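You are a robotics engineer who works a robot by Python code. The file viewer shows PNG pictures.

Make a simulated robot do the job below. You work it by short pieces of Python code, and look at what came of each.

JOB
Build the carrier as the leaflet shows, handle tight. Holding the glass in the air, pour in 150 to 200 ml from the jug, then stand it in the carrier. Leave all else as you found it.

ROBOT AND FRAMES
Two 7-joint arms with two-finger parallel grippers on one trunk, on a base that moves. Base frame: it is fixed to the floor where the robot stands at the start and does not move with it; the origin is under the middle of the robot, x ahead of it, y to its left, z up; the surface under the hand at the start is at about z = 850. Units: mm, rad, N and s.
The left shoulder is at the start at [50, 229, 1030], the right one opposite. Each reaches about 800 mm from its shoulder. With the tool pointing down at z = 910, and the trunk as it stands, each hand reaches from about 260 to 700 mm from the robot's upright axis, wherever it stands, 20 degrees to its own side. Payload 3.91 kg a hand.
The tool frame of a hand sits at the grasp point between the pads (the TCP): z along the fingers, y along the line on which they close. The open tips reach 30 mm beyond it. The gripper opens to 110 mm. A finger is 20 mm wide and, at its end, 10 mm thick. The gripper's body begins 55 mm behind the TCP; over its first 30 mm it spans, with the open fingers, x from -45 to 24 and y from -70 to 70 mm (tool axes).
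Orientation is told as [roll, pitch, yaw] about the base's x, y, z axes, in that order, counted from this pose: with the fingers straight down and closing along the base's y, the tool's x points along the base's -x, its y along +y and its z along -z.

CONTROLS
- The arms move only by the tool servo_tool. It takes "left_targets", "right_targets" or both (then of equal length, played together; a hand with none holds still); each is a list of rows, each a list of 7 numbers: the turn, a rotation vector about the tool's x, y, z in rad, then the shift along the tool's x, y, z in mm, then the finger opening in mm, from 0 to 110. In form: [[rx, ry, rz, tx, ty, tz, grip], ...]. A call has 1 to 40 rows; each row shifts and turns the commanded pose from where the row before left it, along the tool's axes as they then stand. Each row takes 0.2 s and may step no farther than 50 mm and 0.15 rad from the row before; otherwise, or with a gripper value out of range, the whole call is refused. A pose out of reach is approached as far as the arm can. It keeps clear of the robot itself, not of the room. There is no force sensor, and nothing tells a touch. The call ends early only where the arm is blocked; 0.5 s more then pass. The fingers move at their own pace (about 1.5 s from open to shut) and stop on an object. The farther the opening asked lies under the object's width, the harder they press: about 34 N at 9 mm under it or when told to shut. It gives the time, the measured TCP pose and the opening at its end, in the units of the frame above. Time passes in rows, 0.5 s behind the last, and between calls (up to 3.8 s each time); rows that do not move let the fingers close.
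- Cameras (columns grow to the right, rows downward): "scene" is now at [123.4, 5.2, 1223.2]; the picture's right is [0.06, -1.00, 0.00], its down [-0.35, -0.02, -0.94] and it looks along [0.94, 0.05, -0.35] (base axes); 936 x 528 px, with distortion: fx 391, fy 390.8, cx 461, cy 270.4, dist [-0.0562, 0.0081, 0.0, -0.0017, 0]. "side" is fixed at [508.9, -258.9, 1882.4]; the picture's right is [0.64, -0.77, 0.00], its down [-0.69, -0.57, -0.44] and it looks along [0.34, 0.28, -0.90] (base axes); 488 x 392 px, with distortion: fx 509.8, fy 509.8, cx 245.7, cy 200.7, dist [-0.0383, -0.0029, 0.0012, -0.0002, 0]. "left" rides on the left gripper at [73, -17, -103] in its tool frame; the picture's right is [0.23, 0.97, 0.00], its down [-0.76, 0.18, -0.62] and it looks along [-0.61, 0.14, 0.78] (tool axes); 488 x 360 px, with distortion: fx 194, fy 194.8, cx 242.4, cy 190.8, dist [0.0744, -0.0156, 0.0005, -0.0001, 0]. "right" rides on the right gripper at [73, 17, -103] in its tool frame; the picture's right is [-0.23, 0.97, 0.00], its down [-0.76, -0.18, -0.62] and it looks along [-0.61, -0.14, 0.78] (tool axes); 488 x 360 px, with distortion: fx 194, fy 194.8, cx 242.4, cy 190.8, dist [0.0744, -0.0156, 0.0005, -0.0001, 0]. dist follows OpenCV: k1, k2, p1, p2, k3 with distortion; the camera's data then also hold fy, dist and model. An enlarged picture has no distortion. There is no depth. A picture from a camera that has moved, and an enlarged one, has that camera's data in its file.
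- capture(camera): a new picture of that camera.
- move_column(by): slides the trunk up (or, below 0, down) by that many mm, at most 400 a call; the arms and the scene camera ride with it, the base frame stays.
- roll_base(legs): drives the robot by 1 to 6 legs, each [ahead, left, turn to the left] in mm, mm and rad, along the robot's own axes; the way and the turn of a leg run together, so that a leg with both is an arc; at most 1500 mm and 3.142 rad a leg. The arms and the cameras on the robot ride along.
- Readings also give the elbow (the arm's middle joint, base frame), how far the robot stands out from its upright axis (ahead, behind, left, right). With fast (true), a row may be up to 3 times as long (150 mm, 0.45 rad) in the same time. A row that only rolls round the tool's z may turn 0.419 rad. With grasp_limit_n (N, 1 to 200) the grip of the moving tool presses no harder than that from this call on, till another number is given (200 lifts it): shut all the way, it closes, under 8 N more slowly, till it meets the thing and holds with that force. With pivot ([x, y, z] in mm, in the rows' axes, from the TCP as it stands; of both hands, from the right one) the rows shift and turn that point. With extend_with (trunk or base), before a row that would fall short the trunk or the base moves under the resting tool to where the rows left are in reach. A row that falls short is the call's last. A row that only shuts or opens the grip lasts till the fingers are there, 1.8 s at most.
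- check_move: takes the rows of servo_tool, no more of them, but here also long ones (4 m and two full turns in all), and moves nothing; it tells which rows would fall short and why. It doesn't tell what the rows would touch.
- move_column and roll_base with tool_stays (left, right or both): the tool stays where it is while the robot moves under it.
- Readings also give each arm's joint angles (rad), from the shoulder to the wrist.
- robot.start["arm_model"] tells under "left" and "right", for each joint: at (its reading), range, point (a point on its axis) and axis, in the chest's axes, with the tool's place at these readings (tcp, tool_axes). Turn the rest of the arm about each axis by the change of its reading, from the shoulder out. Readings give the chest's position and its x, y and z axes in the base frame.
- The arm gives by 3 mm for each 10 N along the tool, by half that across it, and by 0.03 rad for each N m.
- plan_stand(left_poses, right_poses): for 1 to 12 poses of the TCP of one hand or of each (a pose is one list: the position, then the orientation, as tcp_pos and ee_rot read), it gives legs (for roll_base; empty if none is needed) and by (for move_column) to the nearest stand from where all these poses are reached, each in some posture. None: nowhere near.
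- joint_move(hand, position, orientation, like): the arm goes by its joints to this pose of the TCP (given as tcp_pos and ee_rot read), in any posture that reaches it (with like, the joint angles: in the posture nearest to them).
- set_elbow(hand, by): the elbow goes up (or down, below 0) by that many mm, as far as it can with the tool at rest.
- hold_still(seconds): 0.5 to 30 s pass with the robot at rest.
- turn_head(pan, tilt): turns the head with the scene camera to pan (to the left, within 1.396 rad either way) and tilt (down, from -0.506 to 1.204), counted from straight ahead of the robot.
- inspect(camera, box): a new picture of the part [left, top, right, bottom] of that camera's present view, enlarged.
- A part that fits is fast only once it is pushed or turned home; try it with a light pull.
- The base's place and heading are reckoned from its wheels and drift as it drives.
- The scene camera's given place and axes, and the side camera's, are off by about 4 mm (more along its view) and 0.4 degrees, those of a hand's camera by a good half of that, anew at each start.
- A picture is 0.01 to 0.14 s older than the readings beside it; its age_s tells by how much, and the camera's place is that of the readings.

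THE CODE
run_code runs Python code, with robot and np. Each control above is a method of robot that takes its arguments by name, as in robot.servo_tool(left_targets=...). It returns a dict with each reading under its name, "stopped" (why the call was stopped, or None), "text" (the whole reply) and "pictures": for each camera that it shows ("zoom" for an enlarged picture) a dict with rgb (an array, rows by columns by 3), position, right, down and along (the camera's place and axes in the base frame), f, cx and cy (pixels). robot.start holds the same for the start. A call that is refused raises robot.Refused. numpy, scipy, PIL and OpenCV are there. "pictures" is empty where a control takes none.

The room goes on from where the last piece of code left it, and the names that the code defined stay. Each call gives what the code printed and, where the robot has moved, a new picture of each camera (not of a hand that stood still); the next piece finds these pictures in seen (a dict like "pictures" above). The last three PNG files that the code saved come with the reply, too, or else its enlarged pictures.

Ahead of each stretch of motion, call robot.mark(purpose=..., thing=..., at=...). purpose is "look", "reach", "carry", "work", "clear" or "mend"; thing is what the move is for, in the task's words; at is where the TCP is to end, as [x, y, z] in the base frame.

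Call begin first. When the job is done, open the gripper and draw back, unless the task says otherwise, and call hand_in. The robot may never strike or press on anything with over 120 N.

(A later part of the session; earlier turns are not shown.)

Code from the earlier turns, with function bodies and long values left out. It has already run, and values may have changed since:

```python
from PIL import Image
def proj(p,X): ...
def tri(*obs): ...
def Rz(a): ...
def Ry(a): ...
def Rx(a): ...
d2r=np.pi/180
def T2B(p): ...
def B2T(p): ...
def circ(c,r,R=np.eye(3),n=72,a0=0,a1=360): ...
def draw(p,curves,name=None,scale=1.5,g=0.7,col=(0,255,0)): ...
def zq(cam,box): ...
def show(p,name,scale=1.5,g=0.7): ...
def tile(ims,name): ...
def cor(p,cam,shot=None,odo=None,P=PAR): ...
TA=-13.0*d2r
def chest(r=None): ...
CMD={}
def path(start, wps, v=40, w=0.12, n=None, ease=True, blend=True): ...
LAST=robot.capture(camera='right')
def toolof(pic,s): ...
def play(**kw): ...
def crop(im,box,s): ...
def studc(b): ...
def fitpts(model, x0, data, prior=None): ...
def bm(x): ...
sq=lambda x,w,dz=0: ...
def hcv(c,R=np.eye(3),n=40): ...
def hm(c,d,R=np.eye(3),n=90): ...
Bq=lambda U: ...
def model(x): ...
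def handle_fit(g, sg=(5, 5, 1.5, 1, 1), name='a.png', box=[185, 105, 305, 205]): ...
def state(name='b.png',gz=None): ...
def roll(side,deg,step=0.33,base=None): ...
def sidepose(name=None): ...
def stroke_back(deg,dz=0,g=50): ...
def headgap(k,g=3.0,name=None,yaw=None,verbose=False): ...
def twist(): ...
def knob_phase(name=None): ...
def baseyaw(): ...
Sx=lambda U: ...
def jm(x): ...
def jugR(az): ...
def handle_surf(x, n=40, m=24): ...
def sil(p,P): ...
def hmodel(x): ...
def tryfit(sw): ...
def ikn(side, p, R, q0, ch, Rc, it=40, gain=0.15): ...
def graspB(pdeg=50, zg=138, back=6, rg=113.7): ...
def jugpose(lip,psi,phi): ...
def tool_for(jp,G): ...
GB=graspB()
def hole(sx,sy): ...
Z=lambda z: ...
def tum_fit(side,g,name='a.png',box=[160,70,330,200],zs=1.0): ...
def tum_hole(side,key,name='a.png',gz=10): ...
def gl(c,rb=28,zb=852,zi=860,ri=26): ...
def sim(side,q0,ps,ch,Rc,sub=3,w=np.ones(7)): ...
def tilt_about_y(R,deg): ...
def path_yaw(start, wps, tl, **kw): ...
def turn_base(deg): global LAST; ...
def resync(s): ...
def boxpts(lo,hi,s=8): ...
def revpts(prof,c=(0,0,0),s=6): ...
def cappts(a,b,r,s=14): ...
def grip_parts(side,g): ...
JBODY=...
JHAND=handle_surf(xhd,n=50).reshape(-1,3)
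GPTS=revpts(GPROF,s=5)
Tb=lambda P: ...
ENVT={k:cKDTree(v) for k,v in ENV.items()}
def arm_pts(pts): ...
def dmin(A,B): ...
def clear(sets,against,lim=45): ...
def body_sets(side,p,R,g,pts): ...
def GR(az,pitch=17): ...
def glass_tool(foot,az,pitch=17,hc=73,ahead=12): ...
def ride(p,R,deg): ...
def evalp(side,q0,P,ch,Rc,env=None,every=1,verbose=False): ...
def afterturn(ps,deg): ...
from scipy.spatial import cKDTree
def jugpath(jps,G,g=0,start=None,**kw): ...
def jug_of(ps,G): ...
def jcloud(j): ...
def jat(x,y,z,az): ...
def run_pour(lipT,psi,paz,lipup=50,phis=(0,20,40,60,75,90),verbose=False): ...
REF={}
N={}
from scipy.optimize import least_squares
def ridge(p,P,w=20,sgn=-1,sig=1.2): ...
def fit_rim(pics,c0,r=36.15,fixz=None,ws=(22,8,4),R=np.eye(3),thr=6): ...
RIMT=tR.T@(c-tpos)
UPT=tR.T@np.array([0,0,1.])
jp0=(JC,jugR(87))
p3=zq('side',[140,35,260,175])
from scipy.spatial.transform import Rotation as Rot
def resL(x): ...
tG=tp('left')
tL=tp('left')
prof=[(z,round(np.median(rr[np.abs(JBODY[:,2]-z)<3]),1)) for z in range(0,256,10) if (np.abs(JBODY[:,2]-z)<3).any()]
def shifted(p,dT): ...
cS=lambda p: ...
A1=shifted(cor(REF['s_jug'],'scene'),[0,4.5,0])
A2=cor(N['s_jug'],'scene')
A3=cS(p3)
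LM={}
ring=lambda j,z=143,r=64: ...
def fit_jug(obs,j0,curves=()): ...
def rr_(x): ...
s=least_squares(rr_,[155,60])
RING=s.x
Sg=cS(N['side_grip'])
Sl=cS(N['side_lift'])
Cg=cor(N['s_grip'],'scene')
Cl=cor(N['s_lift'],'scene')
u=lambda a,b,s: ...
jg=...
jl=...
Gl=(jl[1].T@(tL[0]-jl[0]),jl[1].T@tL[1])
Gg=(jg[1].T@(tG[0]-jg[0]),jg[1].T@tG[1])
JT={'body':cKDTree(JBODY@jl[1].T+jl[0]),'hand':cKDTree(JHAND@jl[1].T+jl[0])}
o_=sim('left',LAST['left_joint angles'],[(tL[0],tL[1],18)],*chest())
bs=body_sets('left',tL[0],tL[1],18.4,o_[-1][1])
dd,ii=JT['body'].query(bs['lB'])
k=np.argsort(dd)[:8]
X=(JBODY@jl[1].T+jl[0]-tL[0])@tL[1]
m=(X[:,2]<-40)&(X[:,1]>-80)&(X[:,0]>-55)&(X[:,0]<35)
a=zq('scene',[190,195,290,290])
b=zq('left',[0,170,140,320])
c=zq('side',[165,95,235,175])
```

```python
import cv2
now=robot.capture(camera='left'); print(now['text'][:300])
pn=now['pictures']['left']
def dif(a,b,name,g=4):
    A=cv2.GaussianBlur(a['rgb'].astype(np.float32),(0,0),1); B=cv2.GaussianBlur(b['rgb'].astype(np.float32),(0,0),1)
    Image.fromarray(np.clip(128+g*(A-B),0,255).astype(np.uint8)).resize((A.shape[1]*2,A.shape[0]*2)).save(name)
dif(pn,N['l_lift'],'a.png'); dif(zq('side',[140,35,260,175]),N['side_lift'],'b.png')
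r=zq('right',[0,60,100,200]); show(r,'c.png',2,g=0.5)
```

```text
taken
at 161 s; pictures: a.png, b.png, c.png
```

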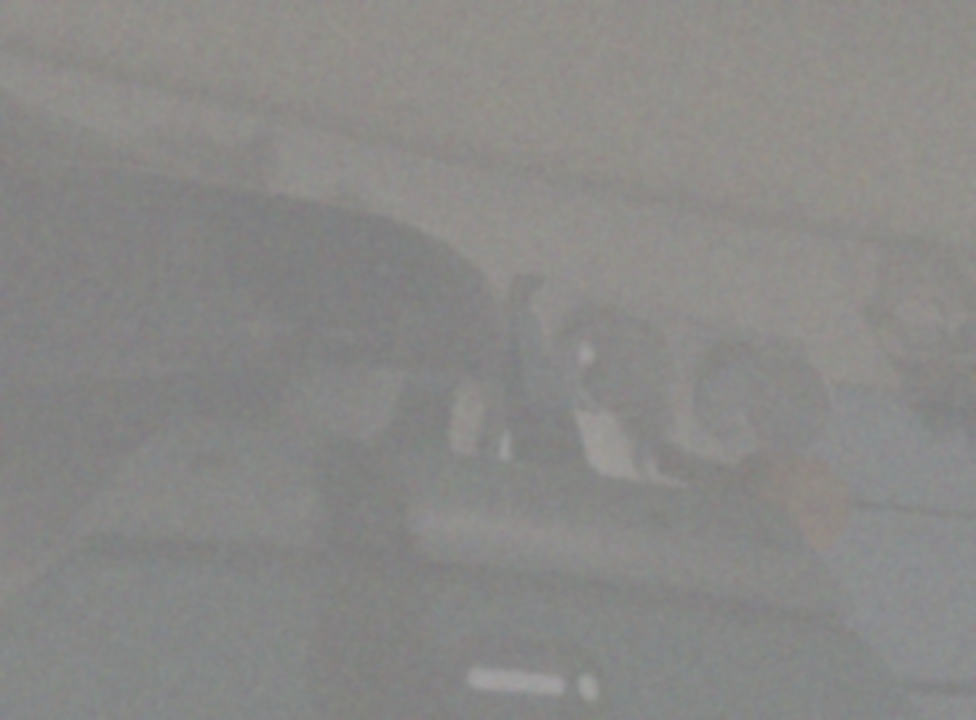

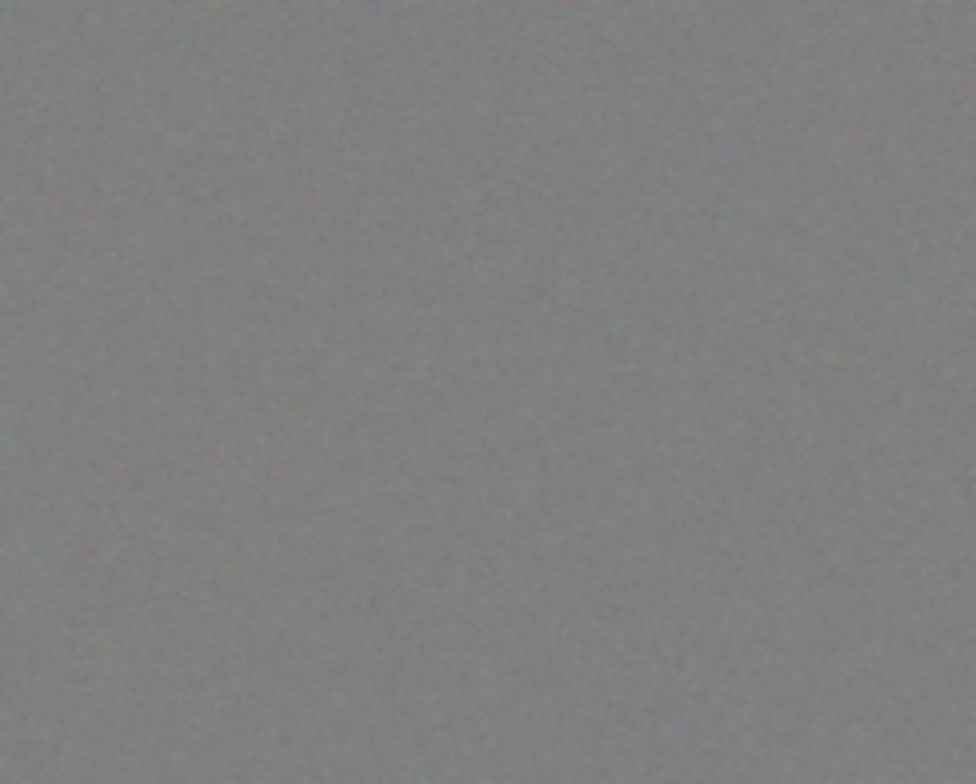

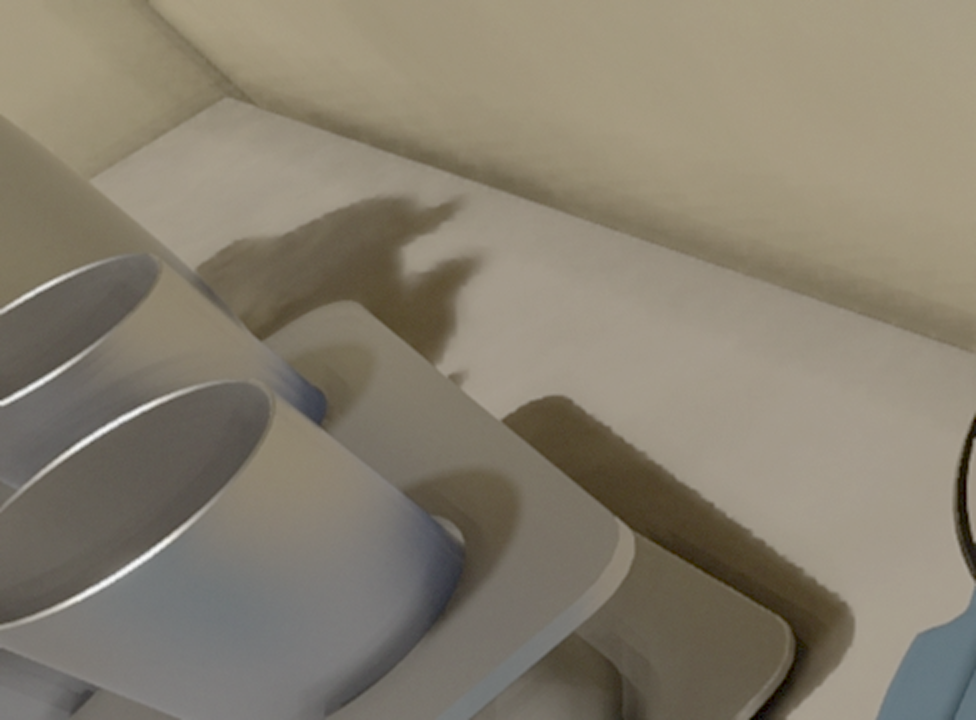

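```python
LIP=np.array([72.,2.,229.])
def jR(psi,phi,rho=0): return Rz(TA+psi*d2r)@Ry(phi*d2r)@Rx(rho*d2r)
def jlip(lipT,psi,phi,rho=0):
    R=jR(psi,phi,rho); return (T2B(lipT)-R@LIP,R)
def jorg(oT,psi,phi,rho=0): return (T2B(oT),jR(psi,phi,rho))
def angles(R):
    e=Rot.from_matrix(Rz(-TA)@R).as_euler('ZYX',degrees=True); return e
print(TA,angles(jl[1]),B2T(jl[0]))
# in-hand pose referred to the commanded tool pose
GC=(jl[1].T@(CMD['left'][0]-jl[0]),jl[1].T@CMD['left'][1])
def gfoot_for(lipT,psi,ahead,drop): return T2B(np.array(lipT,float)+[ahead*np.cos(psi*d2r),ahead*np.sin(psi*d2r),-drop-102])
def study(lip,psi,paz,G=GC):
    lip=np.array(lip,float); o=B2T(jl[0])
    jps=[jorg(o+[0,0,45],96,7,7),jorg(o+[-5,-25,175],88,8,8),jorg([800,300,1062],60,8,8),jorg([725,110,1040],25,8,8),jlip(lip+[-25,0,25],psi,10,6)]
    PJ=jugpath(jps,G,0,tuple(CMD['left']),w=0.07,v=25)
    r,oo=evalp('left',LAST['left_joint angles'],PJ,*chest(),ENVT,every=2); print('carry',r)
    print('  jug',{k:min(round(dmin(jcloud(jug_of(p,G)),ENVT[k])) for p in PJ[2::2]) for k in ENVT})
    q=oo[-1][0]; cur=PJ[-1]
    P2=path(CMD['right'],[(CMD['right'][0]+Z(45),CMD['right'][1],70),(*glass_tool(gfoot_for(lip,psi,12,25),paz),70)])
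    r2,o2=evalp('right',LAST['right_joint angles'],P2,*chest(),ENVT,every=2); print('right',r2)
    gp=P2[-1]; RS=body_sets('right',gp[0],gp[1],70,o2[-1][1]); RS['glass']=GPTS+gfoot_for(lip,psi,12,25)
    for phi,off in ((10,[-25,0,25]),(20,[-8,0,8]),(30,[0,0,0]),(45,[0,0,0]),(60,[0,0,0]),(75,[0,0,0]),(88,[0,0,0])):
        j=jlip(lip+off,psi,phi,6 if phi<25 else 2); Pp=jugpath([j],G if phi<55 else GB,0,cur) if phi>10 else [cur]
        r,oo=evalp('left',q,Pp,*chest(),ENVT,every=3); q=oo[-1][0]; cur=Pp[-1]
        LS=body_sets('left',cur[0],cur[1],14,oo[-1][1]); LS['jug']=jcloud(j)
        print(phi,r['q'],r['err'],r['elbow'],B2T(cur[0]).round(),r['worst'],clear(LS,RS),clear({'jug':LS['jug']},ENVT))
study([730,-50,1130],-10,88)
study([740,-20,1150],-20,82)
```

```text
-0.22689280275926285 [96.53  5.53  4.71] [832.53 459.21 863.31]
carry {'q': array([ 1.63,  0.37, -1.64,  2.09, -1.28,  0.85, -0.31]), 'marg': array([1.  , 0.77, 0.6 , 0.43, 0.78, 0.98, 2.04]), 'err': np.float64(0.1), 'er': np.float64(0.0), 'dq': array([0.05, 0.03, 0.03, 0.03, 0.11, 0.05, 0.09]), 'q6min': np.float64(0.74), 'elbow': array([ 578.,  407., 1272.]), 'worst': {}, 'n': 34}
  jug {'leaf': 30, 'carr': 31, 'tray': 66, 'wall': 90, 'shelf': 126}
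right {'q': array([ 0.7 ,  0.8 , -0.64,  1.56, -0.99,  1.17, -1.24]), 'marg': array([1.85, 0.79, 1.7 , 0.96, 1.36, 0.84, 1.76]), 'err': np.float64(0.1), 'er': np.float64(0.0), 'dq': array([0.05, 0.07, 0.08, 0.1 , 0.12, 0.16, 0.17]), 'q6min': np.float64(0.31), 'elbow': array([ 461., -361., 1094.]), 'worst': {'rF-wall': 27}, 'n': 10}
10 [ 1.63  0.37 -1.64  2.09 -1.28  0.85 -0.31] 0.0 [ 578.  407. 1272.] [ 511.   -3. 1106.] {} {'jug-rF': 10, 'jug-rB': 37, 'jug-glass': 26} {}
20 [ 1.59  0.36 -1.56  1.96 -1.05  0.98 -0.4 ] 0.1 [ 579.  404. 1261.] [ 523.   -2. 1124.] {} {'jug-rF': 5, 'jug-rB': 32, 'jug-glass': 17} {}
30 [ 1.54  0.35 -1.49  1.86 -0.88  1.05 -0.43] 0.0 [ 580.  401. 1248.] [ 530.   -8. 1152.] {} {'jug-rF': 5, 'jug-rB': 27, 'jug-glass': 14} {}
45 [ 1.55  0.29 -1.41  1.68 -0.64  1.23 -0.36] 0.1 [ 585.  384. 1252.] [ 543.  -10. 1204.] {} {'jug-rF': 19, 'jug-rB': 31, 'jug-glass': 17} {}
60 [ 1.62  0.17 -1.42  1.41 -0.42  1.45 -0.11] 0.1 [ 592.  347. 1273.] [ 566.  -16. 1248.] {} {'jug-rF': 31, 'jug-rB': 37, 'jug-glass': 20} {}
75 [ 1.61  0.05 -1.39  1.11 -0.24  1.64  0.01] 0.1 [ 595.  310. 1272.] [ 601.  -22. 1287.] {} {'jug-rF': 35, 'jug-rB': 40, 'jug-glass': 23} {}
88 [ 1.61 -0.1  -1.37  0.77 -0.1   1.82  0.14] 0.1 [ 592.  265. 1271.] [ 640.  -29. 1313.] {} {'jug-rF': 39, 'jug-rB': 29, 'jug-glass': 27} {}
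carry {'q': array([ 1.59,  0.54, -1.53,  2.05, -1.06,  1.09, -0.69]), 'marg': array([1.  , 0.94, 0.6 , 0.46, 0.78, 0.92, 2.04]), 'err': np.float64(0.1), 'er': np.float64(0.0), 'dq': array([0.05, 0.04, 0.03, 0.04, 0.11, 0.05, 0.09]), 'q6min': np.float64(0.74), 'elbow': array([ 556.,  457., 1261.]), 'worst': {}, 'n': 36}
  jug {'leaf': 25, 'carr': 33, 'tray': 84, 'wall': 90, 'shelf': 126}
right {'q': array([ 0.73,  0.8 , -0.69,  1.65, -1.07,  1.  , -1.08]), 'marg': array([1.88, 0.78, 1.68, 0.86, 1.33, 1.01, 1.92]), 'err': np.float64(0.1), 'er': np.float64(0.0), 'dq': array([0.06, 0.07, 0.09, 0.11, 0.12, 0.15, 0.22]), 'q6min': np.float64(0.3), 'elbow': array([ 467., -360., 1099.]), 'worst': {'rF-wall': 26}, 'n': 10}
10 [ 1.59  0.54 -1.53  2.05 -1.06  1.09 -0.69] 0.0 [ 556.  457. 1261.] [ 532.   60. 1126.] {} {'jug-rF': 9, 'jug-rB': 40, 'jug-glass': 25} {'jug-leaf': 43}
20 [ 1.59  0.49 -1.5   1.91 -0.88  1.23 -0.7 ] 0.0 [ 563.  444. 1262.] [ 544.   62. 1144.] {} {'jug-rF': 5, 'jug-rB': 36, 'jug-glass': 17} {'jug-leaf': 31}
30 [ 1.57  0.46 -1.46  1.79 -0.72  1.32 -0.68] 0.0 [ 568.  433. 1258.] [ 551.   57. 1172.] {} {'jug-rF': 6, 'jug-rB': 33, 'jug-glass': 14} {'jug-leaf': 28}
45 [ 1.62  0.36 -1.43  1.59 -0.5   1.5  -0.55] 0.0 [ 578.  406. 1272.] [ 562.   52. 1224.] {} {'jug-rF': 20, 'jug-rB': 37, 'jug-glass': 17} {'jug-leaf': 21}
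60 [ 1.7   0.21 -1.48  1.3  -0.3   1.73 -0.25] 0.0 [ 588.  359. 1298.] [ 584.   42. 1268.] {} {'jug-rF': 32, 'jug-rB': 42, 'jug-glass': 19} {'jug-leaf': 35}
75 [ 1.7   0.04 -1.48  0.95 -0.11  1.94 -0.08] 0.0 [ 592.  308. 1299.] [ 618.   30. 1307.] {} {'jug-rF': 35, 'jug-rB': 43, 'jug-glass': 23} {}
88 [ 1.62 -0.03 -1.35  0.74 -0.05  1.98  0.19] 11.3 [ 591.  288. 1307.] [ 655.   16. 1333.] {} {'jug-rF': 39, 'jug-rB': 31, 'jug-glass': 27} {}
at 161 s; pictures: none, as the robot has not moved
```

```python
o=B2T(jl[0])
P=jugpath([jorg(o+[-3,0,50],96,7,8)],GC,0,tuple(CMD['left']),w=0.02,v=12)
print(len(P)); play(left=P)
pn=robot.capture(camera='left')['pictures']['left']; dif(pn,N['l_lift'],'a.png',2); show(zq('side',[125,20,245,160]),'b.png',2.2,g=0.5)
```

```text
6
left t 163.6 T [ 854.57  366.02 1070.5 ] err [ 0.91  1.83 -0.69] rot err(deg) [-0.36 -0.21  0.09] grip 18.4 
  q [ 1.7   0.87 -1.89  1.55 -1.91  0.81  0.79] elbow [ 490.  533. 1286.] chest [ 252.    18.2 1263.9]
at 164 s; pictures: scene, left, side, a.png, b.png
```

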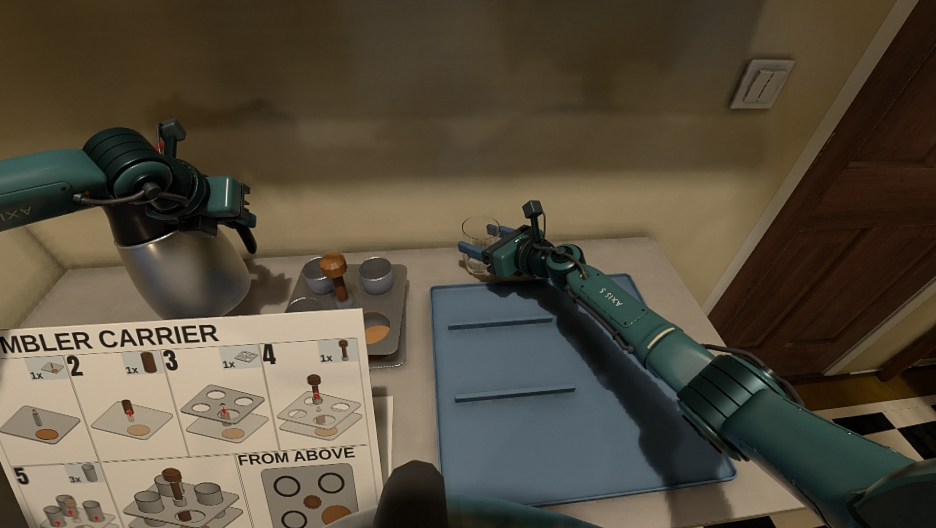

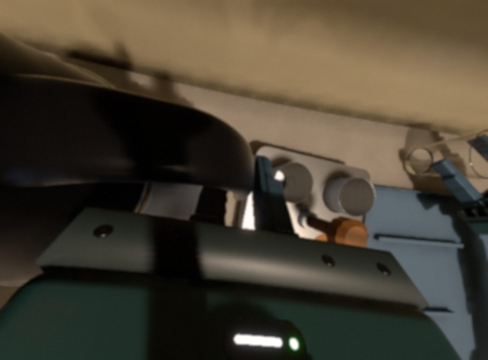

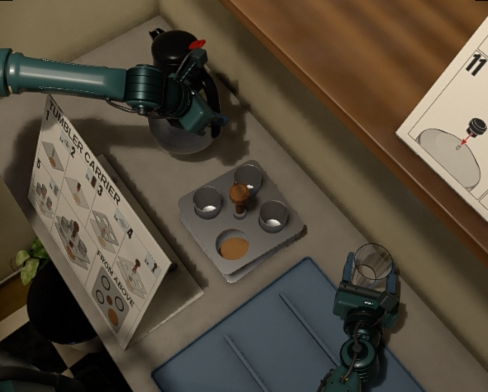

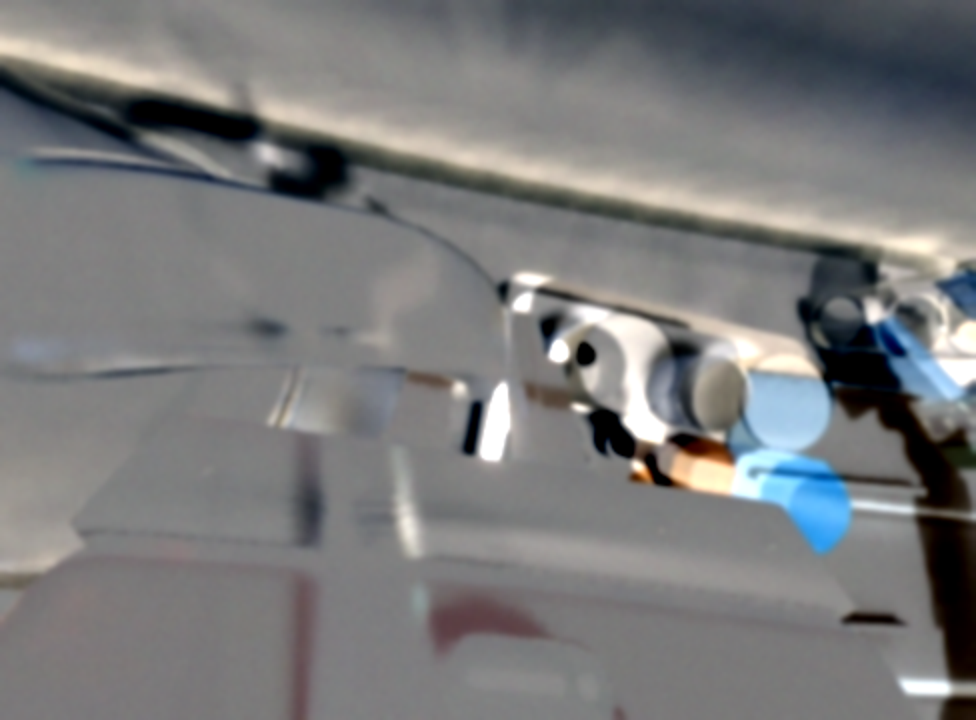

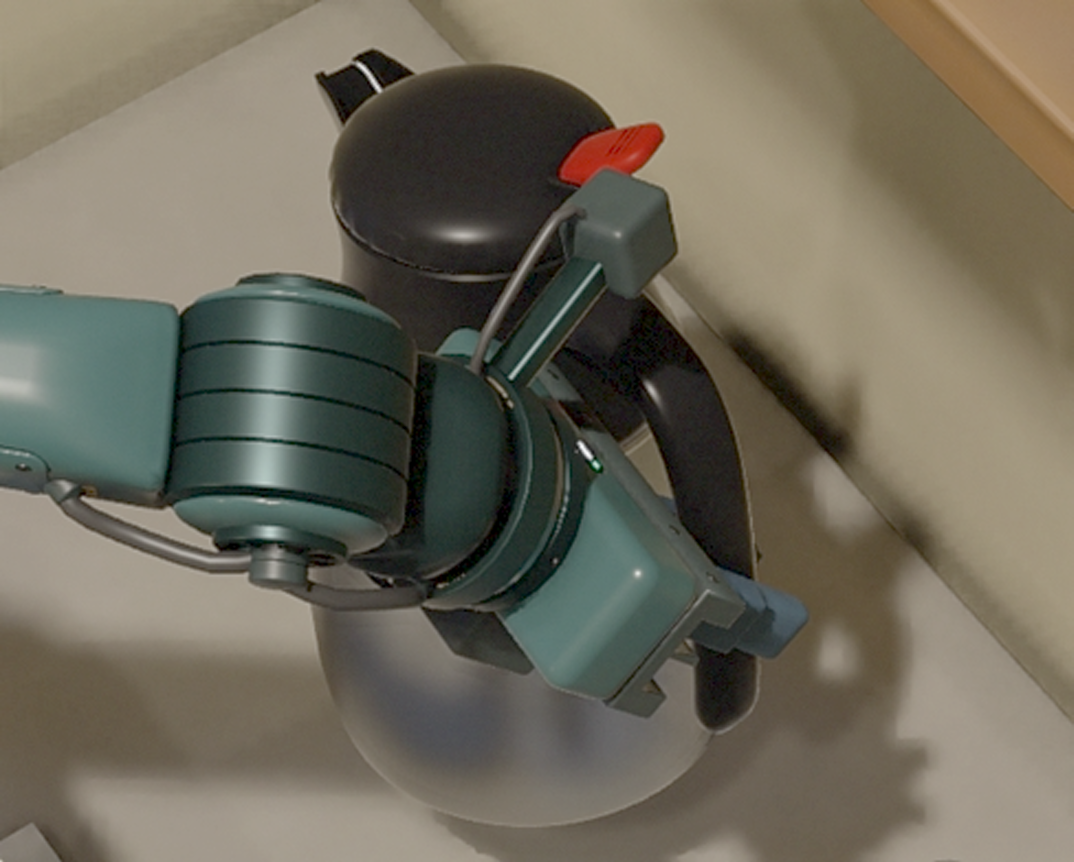

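```python
LIPW=np.array([730,-50,1135.]); PSI=-10; PAZ=88
jps=[jorg(o+[-2,-15,165],90,8,6),jorg([818,380,1078],74,8,6),jorg([800,240,1080],50,8,6),jorg([735,90,1045],22,8,6),jlip(LIPW+[-30,5,28],PSI,10,6)]
PJ=jugpath(jps,GC,0,tuple(CMD['left']),w=0.07,v=24)
r,oo=evalp('left',LAST['left_joint angles'],PJ,*chest(),ENVT); print(r)
print({k:min(round(dmin(jcloud(jug_of(p,GC)),ENVT[k])) for p in PJ) for k in ENVT})
GF=gfoot_for(LIPW,PSI,12,30); print(B2T(GF))
nR=22
P2=path(CMD['right'],[(CMD['right'][0]+Z(50)+T2B([-10,0,0]),CMD['right'][1],0),(*glass_tool(GF,PAZ),0)],n=nR); P2=P2+[P2[-1]]*(len(PJ)-len(P2))
r2,o2=evalp('right',LAST['right_joint angles'],P2,*chest(),ENVT); print(r2)
for i in range(len(PJ)-12,len(PJ),2):
    LS=body_sets('left',PJ[i][0],PJ[i][1],18,oo[i][1]); LS['jug']=jcloud(jug_of(PJ[i],GC)); RS=body_sets('right',P2[i][0],P2[i][1],70,o2[i][1]); RS['glass']=GPTS+GF
    print(i,clear(LS,RS),end='; ')
X=np.array([jug_of(p,GC)[0]+jug_of(p,GC)[1]@np.array([0,0,90]) for p in [CMD['left'],CMD['left']]+PJ+[PJ[-1]]]); print('acc mm/s2',(np.linalg.norm(np.diff(X,2,axis=0),axis=1)/0.04).round())
print([round(float(np.degrees(np.arccos(jug_of(p,GC)[1][2,2]))),1) for p in PJ]); print(len(PJ),len(P2))
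```

```text
{'q': array([ 1.61,  0.39, -1.62,  2.12, -1.3 ,  0.87, -0.29]), 'marg': array([1.01, 0.79, 0.69, 0.4 , 0.98, 0.96, 2.24]), 'err': np.float64(0.1), 'er': np.float64(0.0), 'dq': array([0.04, 0.04, 0.02, 0.03, 0.06, 0.04, 0.07]), 'q6min': np.float64(0.84), 'elbow': array([ 576.,  412., 1274.]), 'worst': {}, 'n': 32}
{'leaf': 40, 'carr': 49, 'tray': 69, 'wall': 91, 'shelf': 107}
[ 741.82  -52.08 1003.  ]
{'q': array([ 0.7 ,  0.8 , -0.67,  1.55, -0.97,  1.15, -1.26]), 'marg': array([1.85, 0.74, 1.64, 0.91, 1.3 , 0.86, 1.74]), 'err': np.float64(0.1), 'er': np.float64(0.0), 'dq': array([0.03, 0.06, 0.08, 0.08, 0.09, 0.07, 0.19]), 'q6min': np.float64(0.26), 'elbow': array([ 460., -363., 1102.]), 'worst': {'rB-tray': 40}, 'n': 32}
20 {}; 22 {'jug-glass': 27}; 24 {'jug-rF': 17, 'jug-glass': 4}; 26 {'jug-rF': 2, 'jug-glass': 1}; 28 {'jug-rF': 1, 'jug-glass': 1}; 30 {'jug-rF': 10, 'jug-rB': 43, 'jug-glass': 24}; acc mm/s2 [324. 292.  41.  74.  77.  79. 162. 166. 133. 179.  80.  55.  32.  17.  29.  51.  45.  58.  45.  46.  60.  81. 105.  72.  36.  35.  33.  31.  30.  28. 141.
 258. 266.]
[10.5, 10.4, 10.3, 10.2, 10.1, 10.0, 10.0, 10.0, 10.0, 10.0, 10.0, 10.0, 10.0, 10.0, 10.0, 10.0, 10.0, 10.0, 10.0, 10.0, 10.0, 10.0, 10.0, 10.2, 10.4, 10.7, 10.9, 11.1, 11.3, 11.4, 11.6, 11.6]
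32 32
at 164 s; pictures: none, as the robot has not moved
```

```python
jps=[jorg(o+[-2,-15,165],90,8,6),jorg([818,380,1078],74,8,6),jorg([795,240,1080],50,8,6),jorg([722,75,1050],20,8,6),jorg([650,-10,990],2,9,6),jlip(LIPW+[-30,5,28],PSI,10,6)]
PJ=jugpath(jps,GC,0,tuple(CMD['left']),w=0.07,v=24)
r,oo=evalp('left',LAST['left_joint angles'],PJ,*chest(),ENVT); print(r)
print({k:min(round(dmin(jcloud(jug_of(p,GC)),ENVT[k])) for p in PJ) for k in ENVT})
P2=path(CMD['right'],[(CMD['right'][0]+Z(50)+T2B([-10,0,0]),CMD['right'][1],0),(*glass_tool(GF+T2B([80,-15,-35]),68),0),(*glass_tool(GF,PAZ),0)],n=16)
nT=len(PJ)+2; PJ=PJ+[PJ[-1]]*2; P2=[tuple(CMD['right'])]*(nT-len(P2))+P2
r2,o2=evalp('right',LAST['right_joint angles'],P2,*chest(),ENVT); print(r2); oo=oo+[oo[-1]]*2
FOOTT=RIMT-UPT*102.2
for i in range(nT-14,nT):
    LS=body_sets('left',PJ[i][0],PJ[i][1],18,oo[i][1]); LS['jug']=jcloud(jug_of(PJ[i],GC)); RS=body_sets('right',P2[i][0],P2[i][1],70,o2[i][1]); RS['glass']=GPTS+P2[i][0]+P2[i][1]@FOOTT
    print(i,clear(LS,RS),end='; ')
print(nT,[round(float(np.degrees(np.arccos((p[1]@UPT)[2]))),1) for p in P2[-16:]])
```

```text
{'q': array([ 1.61,  0.39, -1.62,  2.12, -1.3 ,  0.87, -0.29]), 'marg': array([1.01, 0.73, 0.69, 0.4 , 0.98, 0.96, 2.24]), 'err': np.float64(0.1), 'er': np.float64(0.0), 'dq': array([0.04, 0.04, 0.02, 0.04, 0.06, 0.04, 0.07]), 'q6min': np.float64(0.84), 'elbow': array([ 576.,  412., 1275.]), 'worst': {}, 'n': 32}
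{'leaf': 44, 'carr': 53, 'tray': 69, 'wall': 91, 'shelf': 109}
{'q': array([ 0.69,  0.8 , -0.67,  1.55, -0.98,  1.15, -1.26]), 'marg': array([1.83, 0.71, 1.64, 0.87, 1.3 , 0.85, 1.74]), 'err': np.float64(0.1), 'er': np.float64(0.0), 'dq': array([0.04, 0.08, 0.11, 0.11, 0.11, 0.09, 0.24]), 'q6min': np.float64(0.26), 'elbow': array([ 460., -362., 1102.]), 'worst': {'rF-wall': 44, 'rB-tray': 32}, 'n': 34}
20 {}; 21 {}; 22 {}; 23 {}; 24 {}; 25 {}; 26 {'jug-rB': 40}; 27 {'jug-rF': 42, 'jug-rB': 37}; 28 {'jug-rF': 41, 'jug-rB': 40}; 29 {'jug-rF': 43}; 30 {'jug-rF': 43}; 31 {'jug-rF': 35}; 32 {'jug-rF': 22, 'jug-glass': 37}; 33 {'jug-rF': 16, 'jug-rB': 44, 'jug-glass': 31}; 34 [0.2, 0.2, 0.2, 0.2, 0.2, 0.2, 0.2, 0.2, 0.2, 0.2, 0.2, 0.2, 0.2, 0.2, 0.2, 0.2]
at 164 s; pictures: none, as the robot has not moved
```

```python
robot.mark(purpose='carry',thing='jug and glass',at=list(map(float,PJ[-1][0])))
play(left=PJ,right=P2)
```

```text
left t 173.1 T [ 506.81    1.24 1115.7 ] err [ 0.59 -1.09  1.55] rot err(deg) [ 0.15 -0.31 -0.04] grip 18.4 
  q [ 1.56  0.39 -1.61  2.12 -1.35  0.89 -0.29] elbow [ 574.  414. 1272.] chest [ 251.3   18.7 1275.9]
right t 173.1 T [ 742.83  -63.53 1077.2 ] err [ 1.41  0.02 -2.31] rot err(deg) [-0.23  0.08 -0.26] grip 69.5 
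  q [ 0.67  0.78 -0.65  1.53 -1.    1.16 -1.28] elbow [ 458. -358. 1107.] chest [ 251.3   18.7 1275.9]
at 173 s; pictures: scene, right, left, side
```

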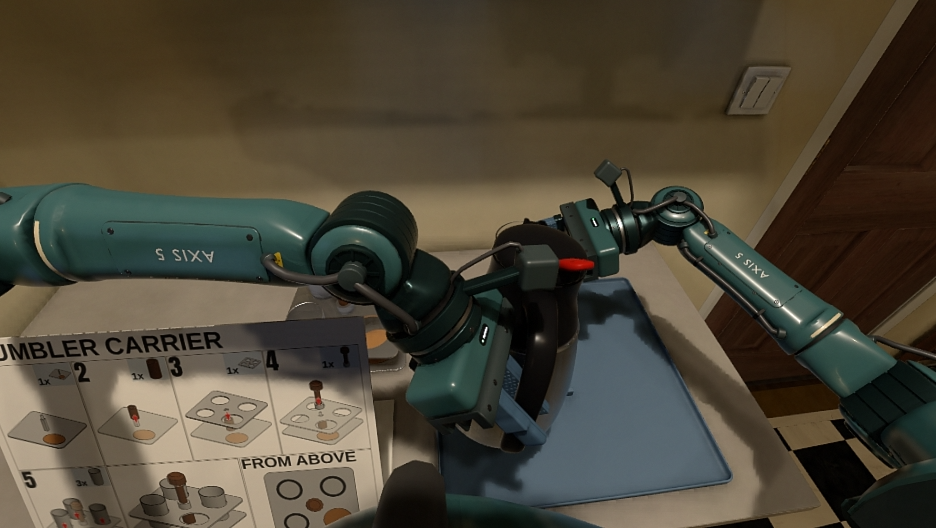

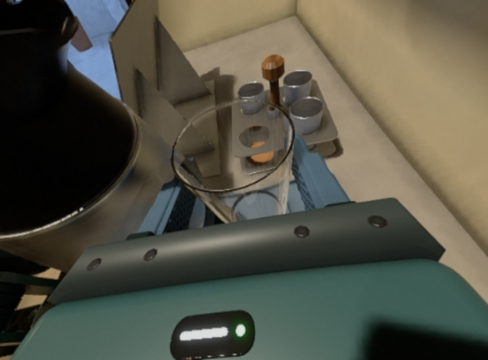

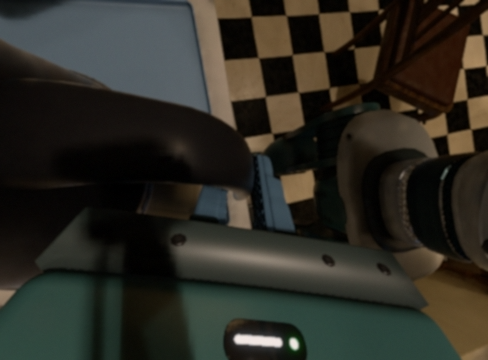

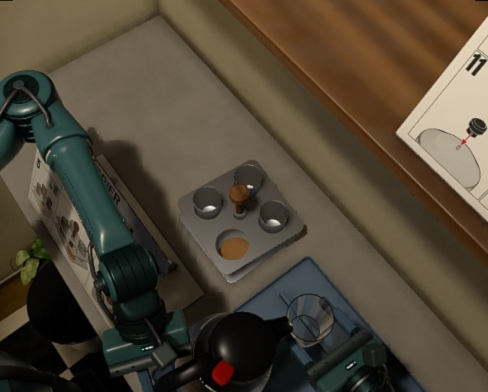

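```python
jn=jug_of(tuple(CMD['left']),GC)
sd=zq('side',[190,280,350,392]); rc=robot.capture(camera='right')['pictures']['right']; sc_=zq('scene',[470,200,620,460])
def lmk(j): return np.array([j[0]+j[1]@LM[k] for k in LM])
def jcurves(j): return [lmk(j),ring(j,*RING),ring(j,230,46.5)]
tpos,tR=toolof(rc,'right')[:2]; rimW=tpos+tR@RIMT
draw(cS(sd),jcurves(jn)+[circ(rimW,36.2)],'a.png',2.4,g=0.5); draw(cor(rc,'right'),jcurves(jn)+[circ(rimW,36.2)],'b.png',2.5,g=0.45); draw(cor(sc_,'scene'),jcurves(jn),'c.png',1.8,g=0.5)
print(B2T(rimW),B2T(jn[0]+jn[1]@LIP))
```

```text
[ 743.47  -51.19 1103.56] [ 700.  -45. 1163.]
at 173 s; pictures: a.png, b.png, c.png
```

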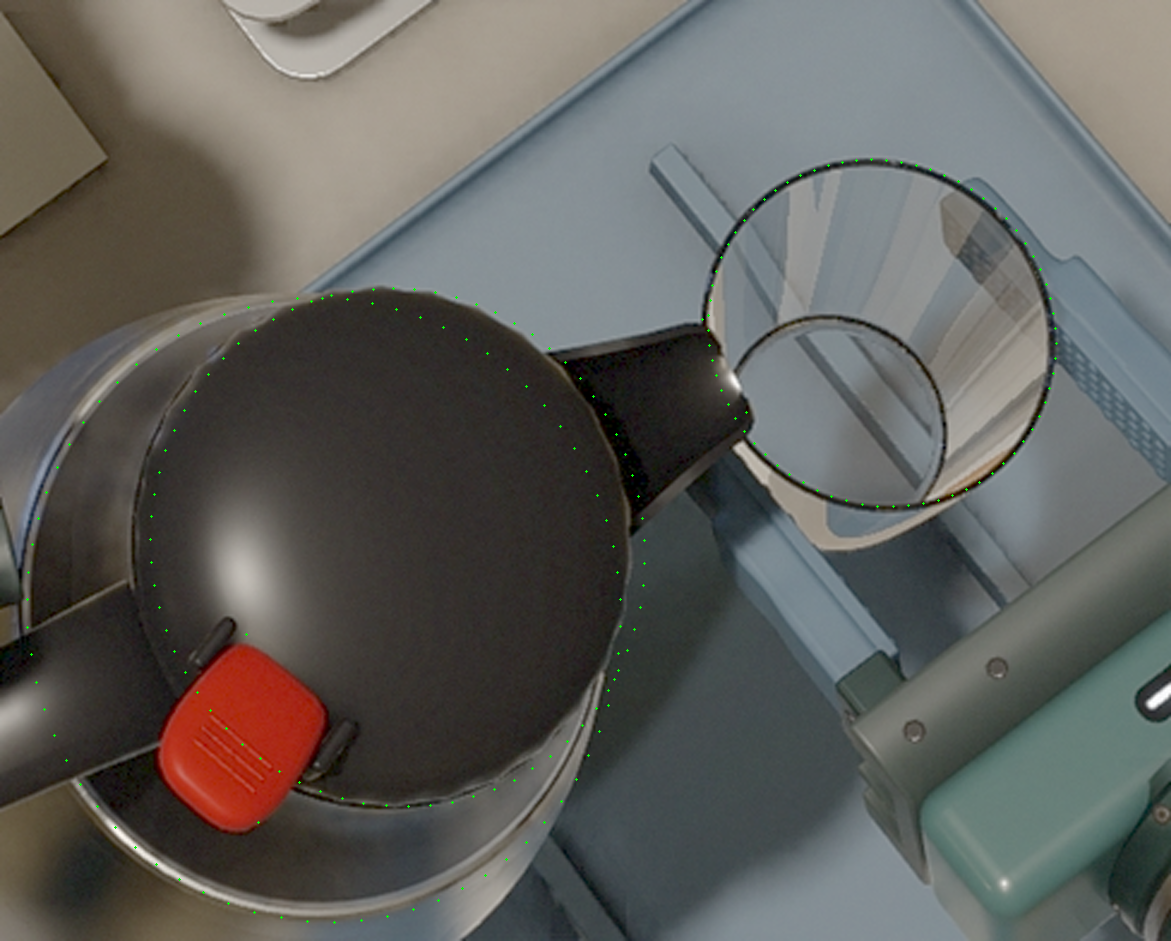

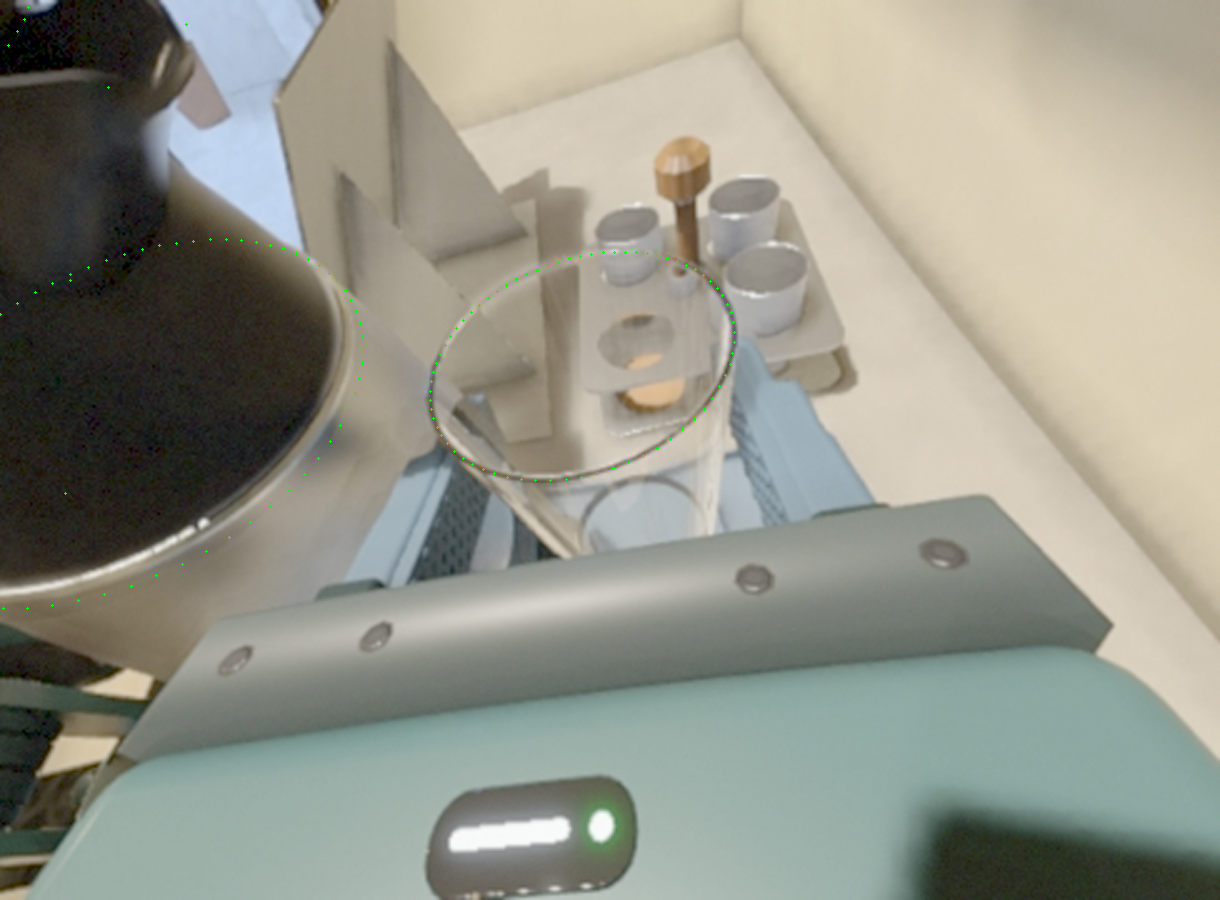

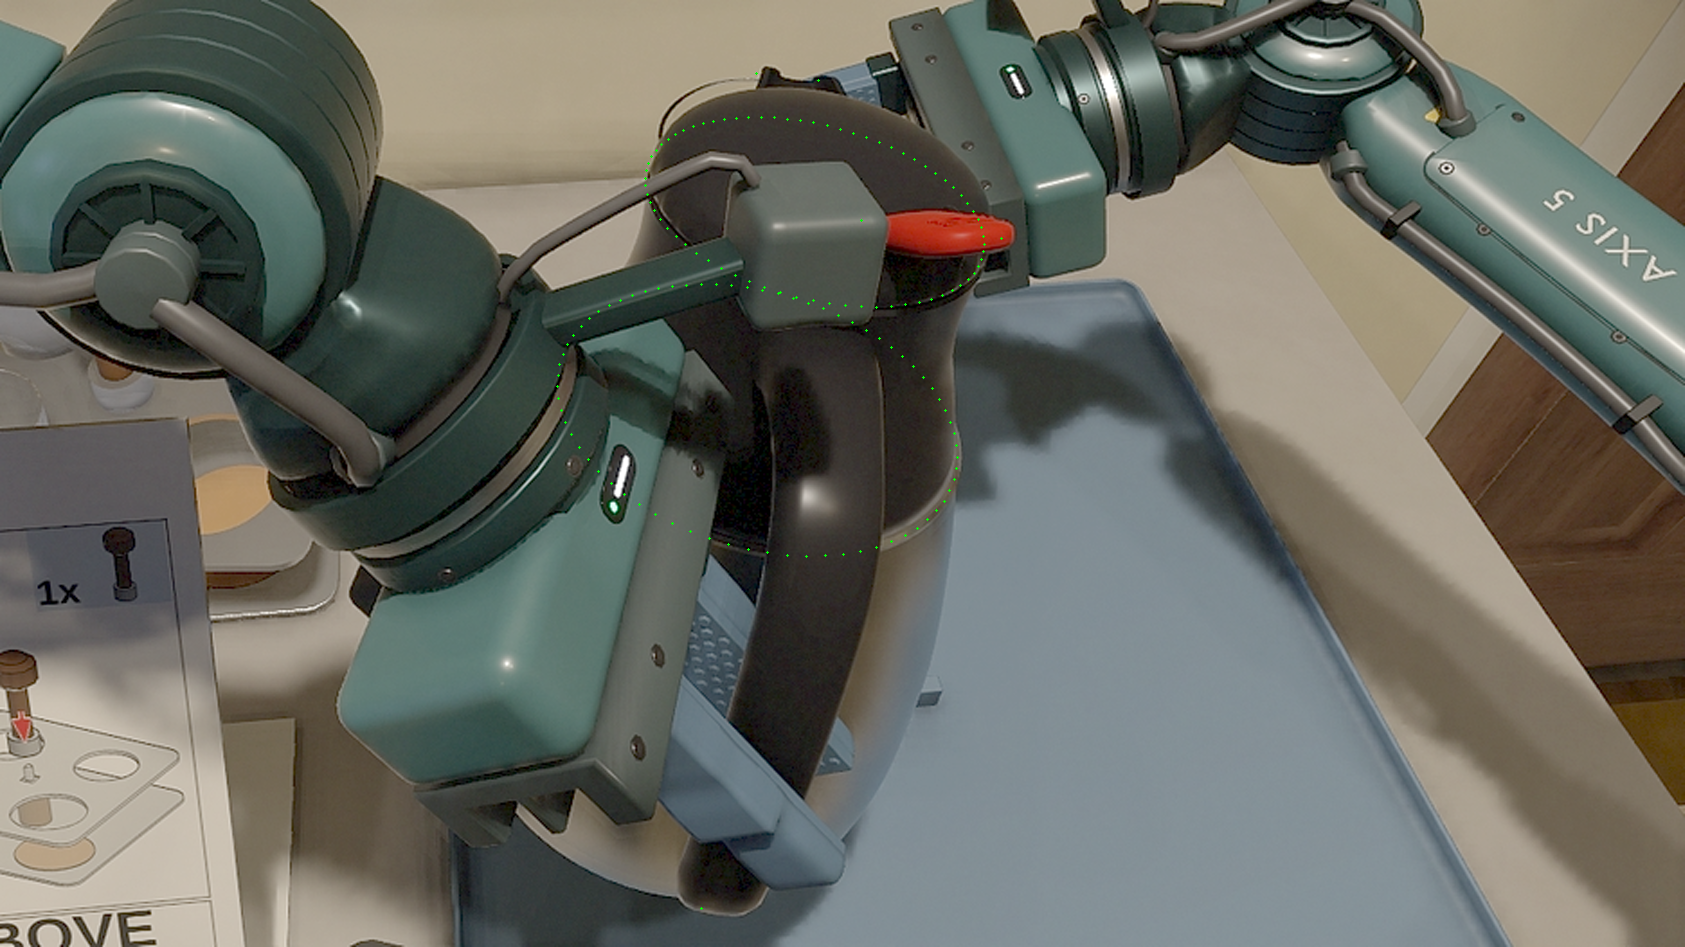

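```python
Sd=cS(sd); Rc_=cor(rc,'right'); Sc=cor(sc_,'scene')
jf=fit_jug([(Sd,'spN',u(702,326,2.4)),(Sd,'spF',u(751,420,2.4)),(Sc,'spN',u(768,70,1.8)),(Sc,'spF',u(828,81,1.8))],jn,
 [(Sd,RING,[u(60,450,2.4),u(150,345,2.4),u(100,810,2.4),u(300,906,2.4),u(480,860,2.4),u(590,720,2.4)]),(Sd,(230,47.5),[u(135,520,2.4),u(400,805,2.4),u(630,560,2.4)]),
  (Rc_,RING,[u(0,590,2.5),u(200,525,2.5),u(345,340,2.5),u(310,265,2.5)]),(Sc,RING,[u(750,550,1.8),u(900,542,1.8),u(955,470,1.8)])])
print(angles(jf[1]),B2T(jf[0]+jf[1]@LIP))
GC=(jf[1].T@(CMD['left'][0]-jf[0]),jf[1].T@CMD['left'][1]); print(GC)
zs=np.arange(6,230,2.)+1; pr=np.interp(zs,[p[0] for p in prof[:24]],[p[1] for p in prof[:24]])-3
xs=np.arange(-76,76,1.)+.5
def Vheld(phi,lip=(72,227)):
    h=-lip[0]*np.sin(phi*d2r)+lip[1]*np.cos(phi*d2r)
    X,Zz=np.meshgrid(xs,zs); w=2*np.sqrt(np.maximum(pr[:,None]**2-X**2,0))
    return (w*np.clip((h-(-X*np.sin(phi*d2r)+Zz*np.cos(phi*d2r)))/1.5+.5,0,1)).sum()*2/1000
print([(f,round(Vheld(f)),round(Vheld(f)-Vheld(f+1))) for f in range(10,95,5)])
def Vglass(depth): 
    h=93.2-depth; r1=25.8+(35.1-25.8)*h/93.2; return np.pi*h*(25.8**2+25.8*r1+r1**2)/3000
print([(d_,round(Vglass(d_))) for d_ in (80,70,60,50,40,35,30,27,25,20)])
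```

```text
dT [-0.8  0.5  2.7] rot(T axes) [-1.   0.3 -3.4] res [0.5 1.2 3.5 2.  1.7 0.6 0.5 2.1 3.5 2.2 2.3 4.  2.  0.7 2.1 0.5 3.  2.6 2.9 3.1 3.2 0.7 4.4 1.1]
[-13.53  10.11   4.99] [ 697.86  -47.11 1165.82]
(array([-113.75,   -2.22,  143.45]), array([[-0.15, -0.99,  0.01],
       [-0.71,  0.1 , -0.69],
       [ 0.68, -0.11, -0.72]]))
[(10, 2673, 8), (15, 2631, 9), (20, 2585, 10), (25, 2531, 12), (30, 2466, 15), (35, 2383, 19), (40, 2275, 25), (45, 2133, 33), (50, 1945, 44), (55, 1700, 57), (60, 1391, 66), (65, 1065, 63), (70, 760, 57), (75, 488, 49), (80, 259, 40), (85, 86, 26), (90, 0, 0)]
[(80, 29), (70, 53), (60, 79), (50, 106), (40, 136), (35, 151), (30, 167), (27, 177), (25, 184), (20, 201)]
at 173 s; pictures: none, as the robot has not moved
```

```python
lipm=jf[0]+jf[1]@LIP; Rm=jR(-11.5,10.1,5.5); jm=(lipm-Rm@LIP,Rm)
GC=(jm[1].T@(CMD['left'][0]-jm[0]),jm[1].T@CMD['left'][1])
RIMW=B2T(rimW); PSI=-11.5
def sched(phi,side=6):
    ah=np.interp(phi,[10,18,25,32,40],[44,25,19,15,14]); dr=np.interp(phi,[10,18,25,32,40,48],[60,32,27,24,22,20]); rho=np.interp(phi,[10,25,45],[5.5,5,3])
    c,s_=np.cos(PSI*d2r),np.sin(PSI*d2r)
    return jlip(RIMW+[-ah*c-side*s_,-ah*s_+side*c,dr],PSI,phi,rho)
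oR=sim('right',LAST['right_joint angles'],[(tpos,tR,69.5)],*chest()); RS=body_sets('right',tpos,tR,69.5,oR[0][1]); RS['glass']=GPTS+rimW-Z(102)
RS['cam']=np.array([[x,y,z] for x in (55,73,91) for y in (0,17,34) for z in (-95,-110,-128)])@tR.T+tpos
for f in (14,18,25,32,40,50,60,70,80): print(f,clear({'jug':jcloud(sched(f))},RS,60))
```

```text
14 {'jug-rF': 16, 'jug-rB': 47, 'jug-glass': 28}
18 {'jug-rF': 11, 'jug-rB': 42, 'jug-glass': 18}
25 {'jug-rF': 10, 'jug-rB': 40, 'jug-glass': 16}
32 {'jug-rF': 12, 'jug-rB': 38, 'jug-glass': 15}
40 {'jug-rF': 16, 'jug-rB': 38, 'jug-glass': 14}
50 {'jug-rF': 24, 'jug-rB': 40, 'jug-glass': 13}
60 {'jug-rF': 29, 'jug-rB': 43, 'jug-glass': 14}
70 {'jug-rF': 31, 'jug-rB': 47, 'jug-glass': 17, 'jug-cam': 55}
80 {'jug-rF': 34, 'jug-rB': 43, 'jug-glass': 19, 'jug-cam': 47}
at 173 s; pictures: none, as the robot has not moved
```

```python
BOXR=[110,20,330,230]; BOXS=[255,280,350,360]
def looks(): return zq('right',BOXR),zq('side',BOXS)
def showl(l,name='a.png'):
    tile([draw(l[0],[],None,1.8,g=0.6),draw(l[1],[],None,1.6,g=0.6)],name)
L0=looks()
robot.mark(purpose='work',thing='pour from the jug into the glass',at=list(map(float,tool_for(sched(55),GC)[0])))
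P=jugpath([sched(14),sched(18),sched(24)],GC,0,tuple(CMD['left']),w=0.03,v=12); print(len(P))
play(left=P); PHI=24
L1=looks(); showl(L0,'a.png'); showl(L1,'b.png')
```

```text
10
left t 176.1 T [ 526.99   10.72 1129.1 ] err [0.09 1.99 0.58] rot err(deg) [-0.23 -0.29  0.19] grip 17.9 
  q [ 1.49  0.39 -1.53  1.94 -1.06  1.04 -0.43] elbow [ 573.  415. 1255.] chest [ 251.7   17.8 1275.4]
at 176 s; pictures: scene, left, side, a.png, b.png
```

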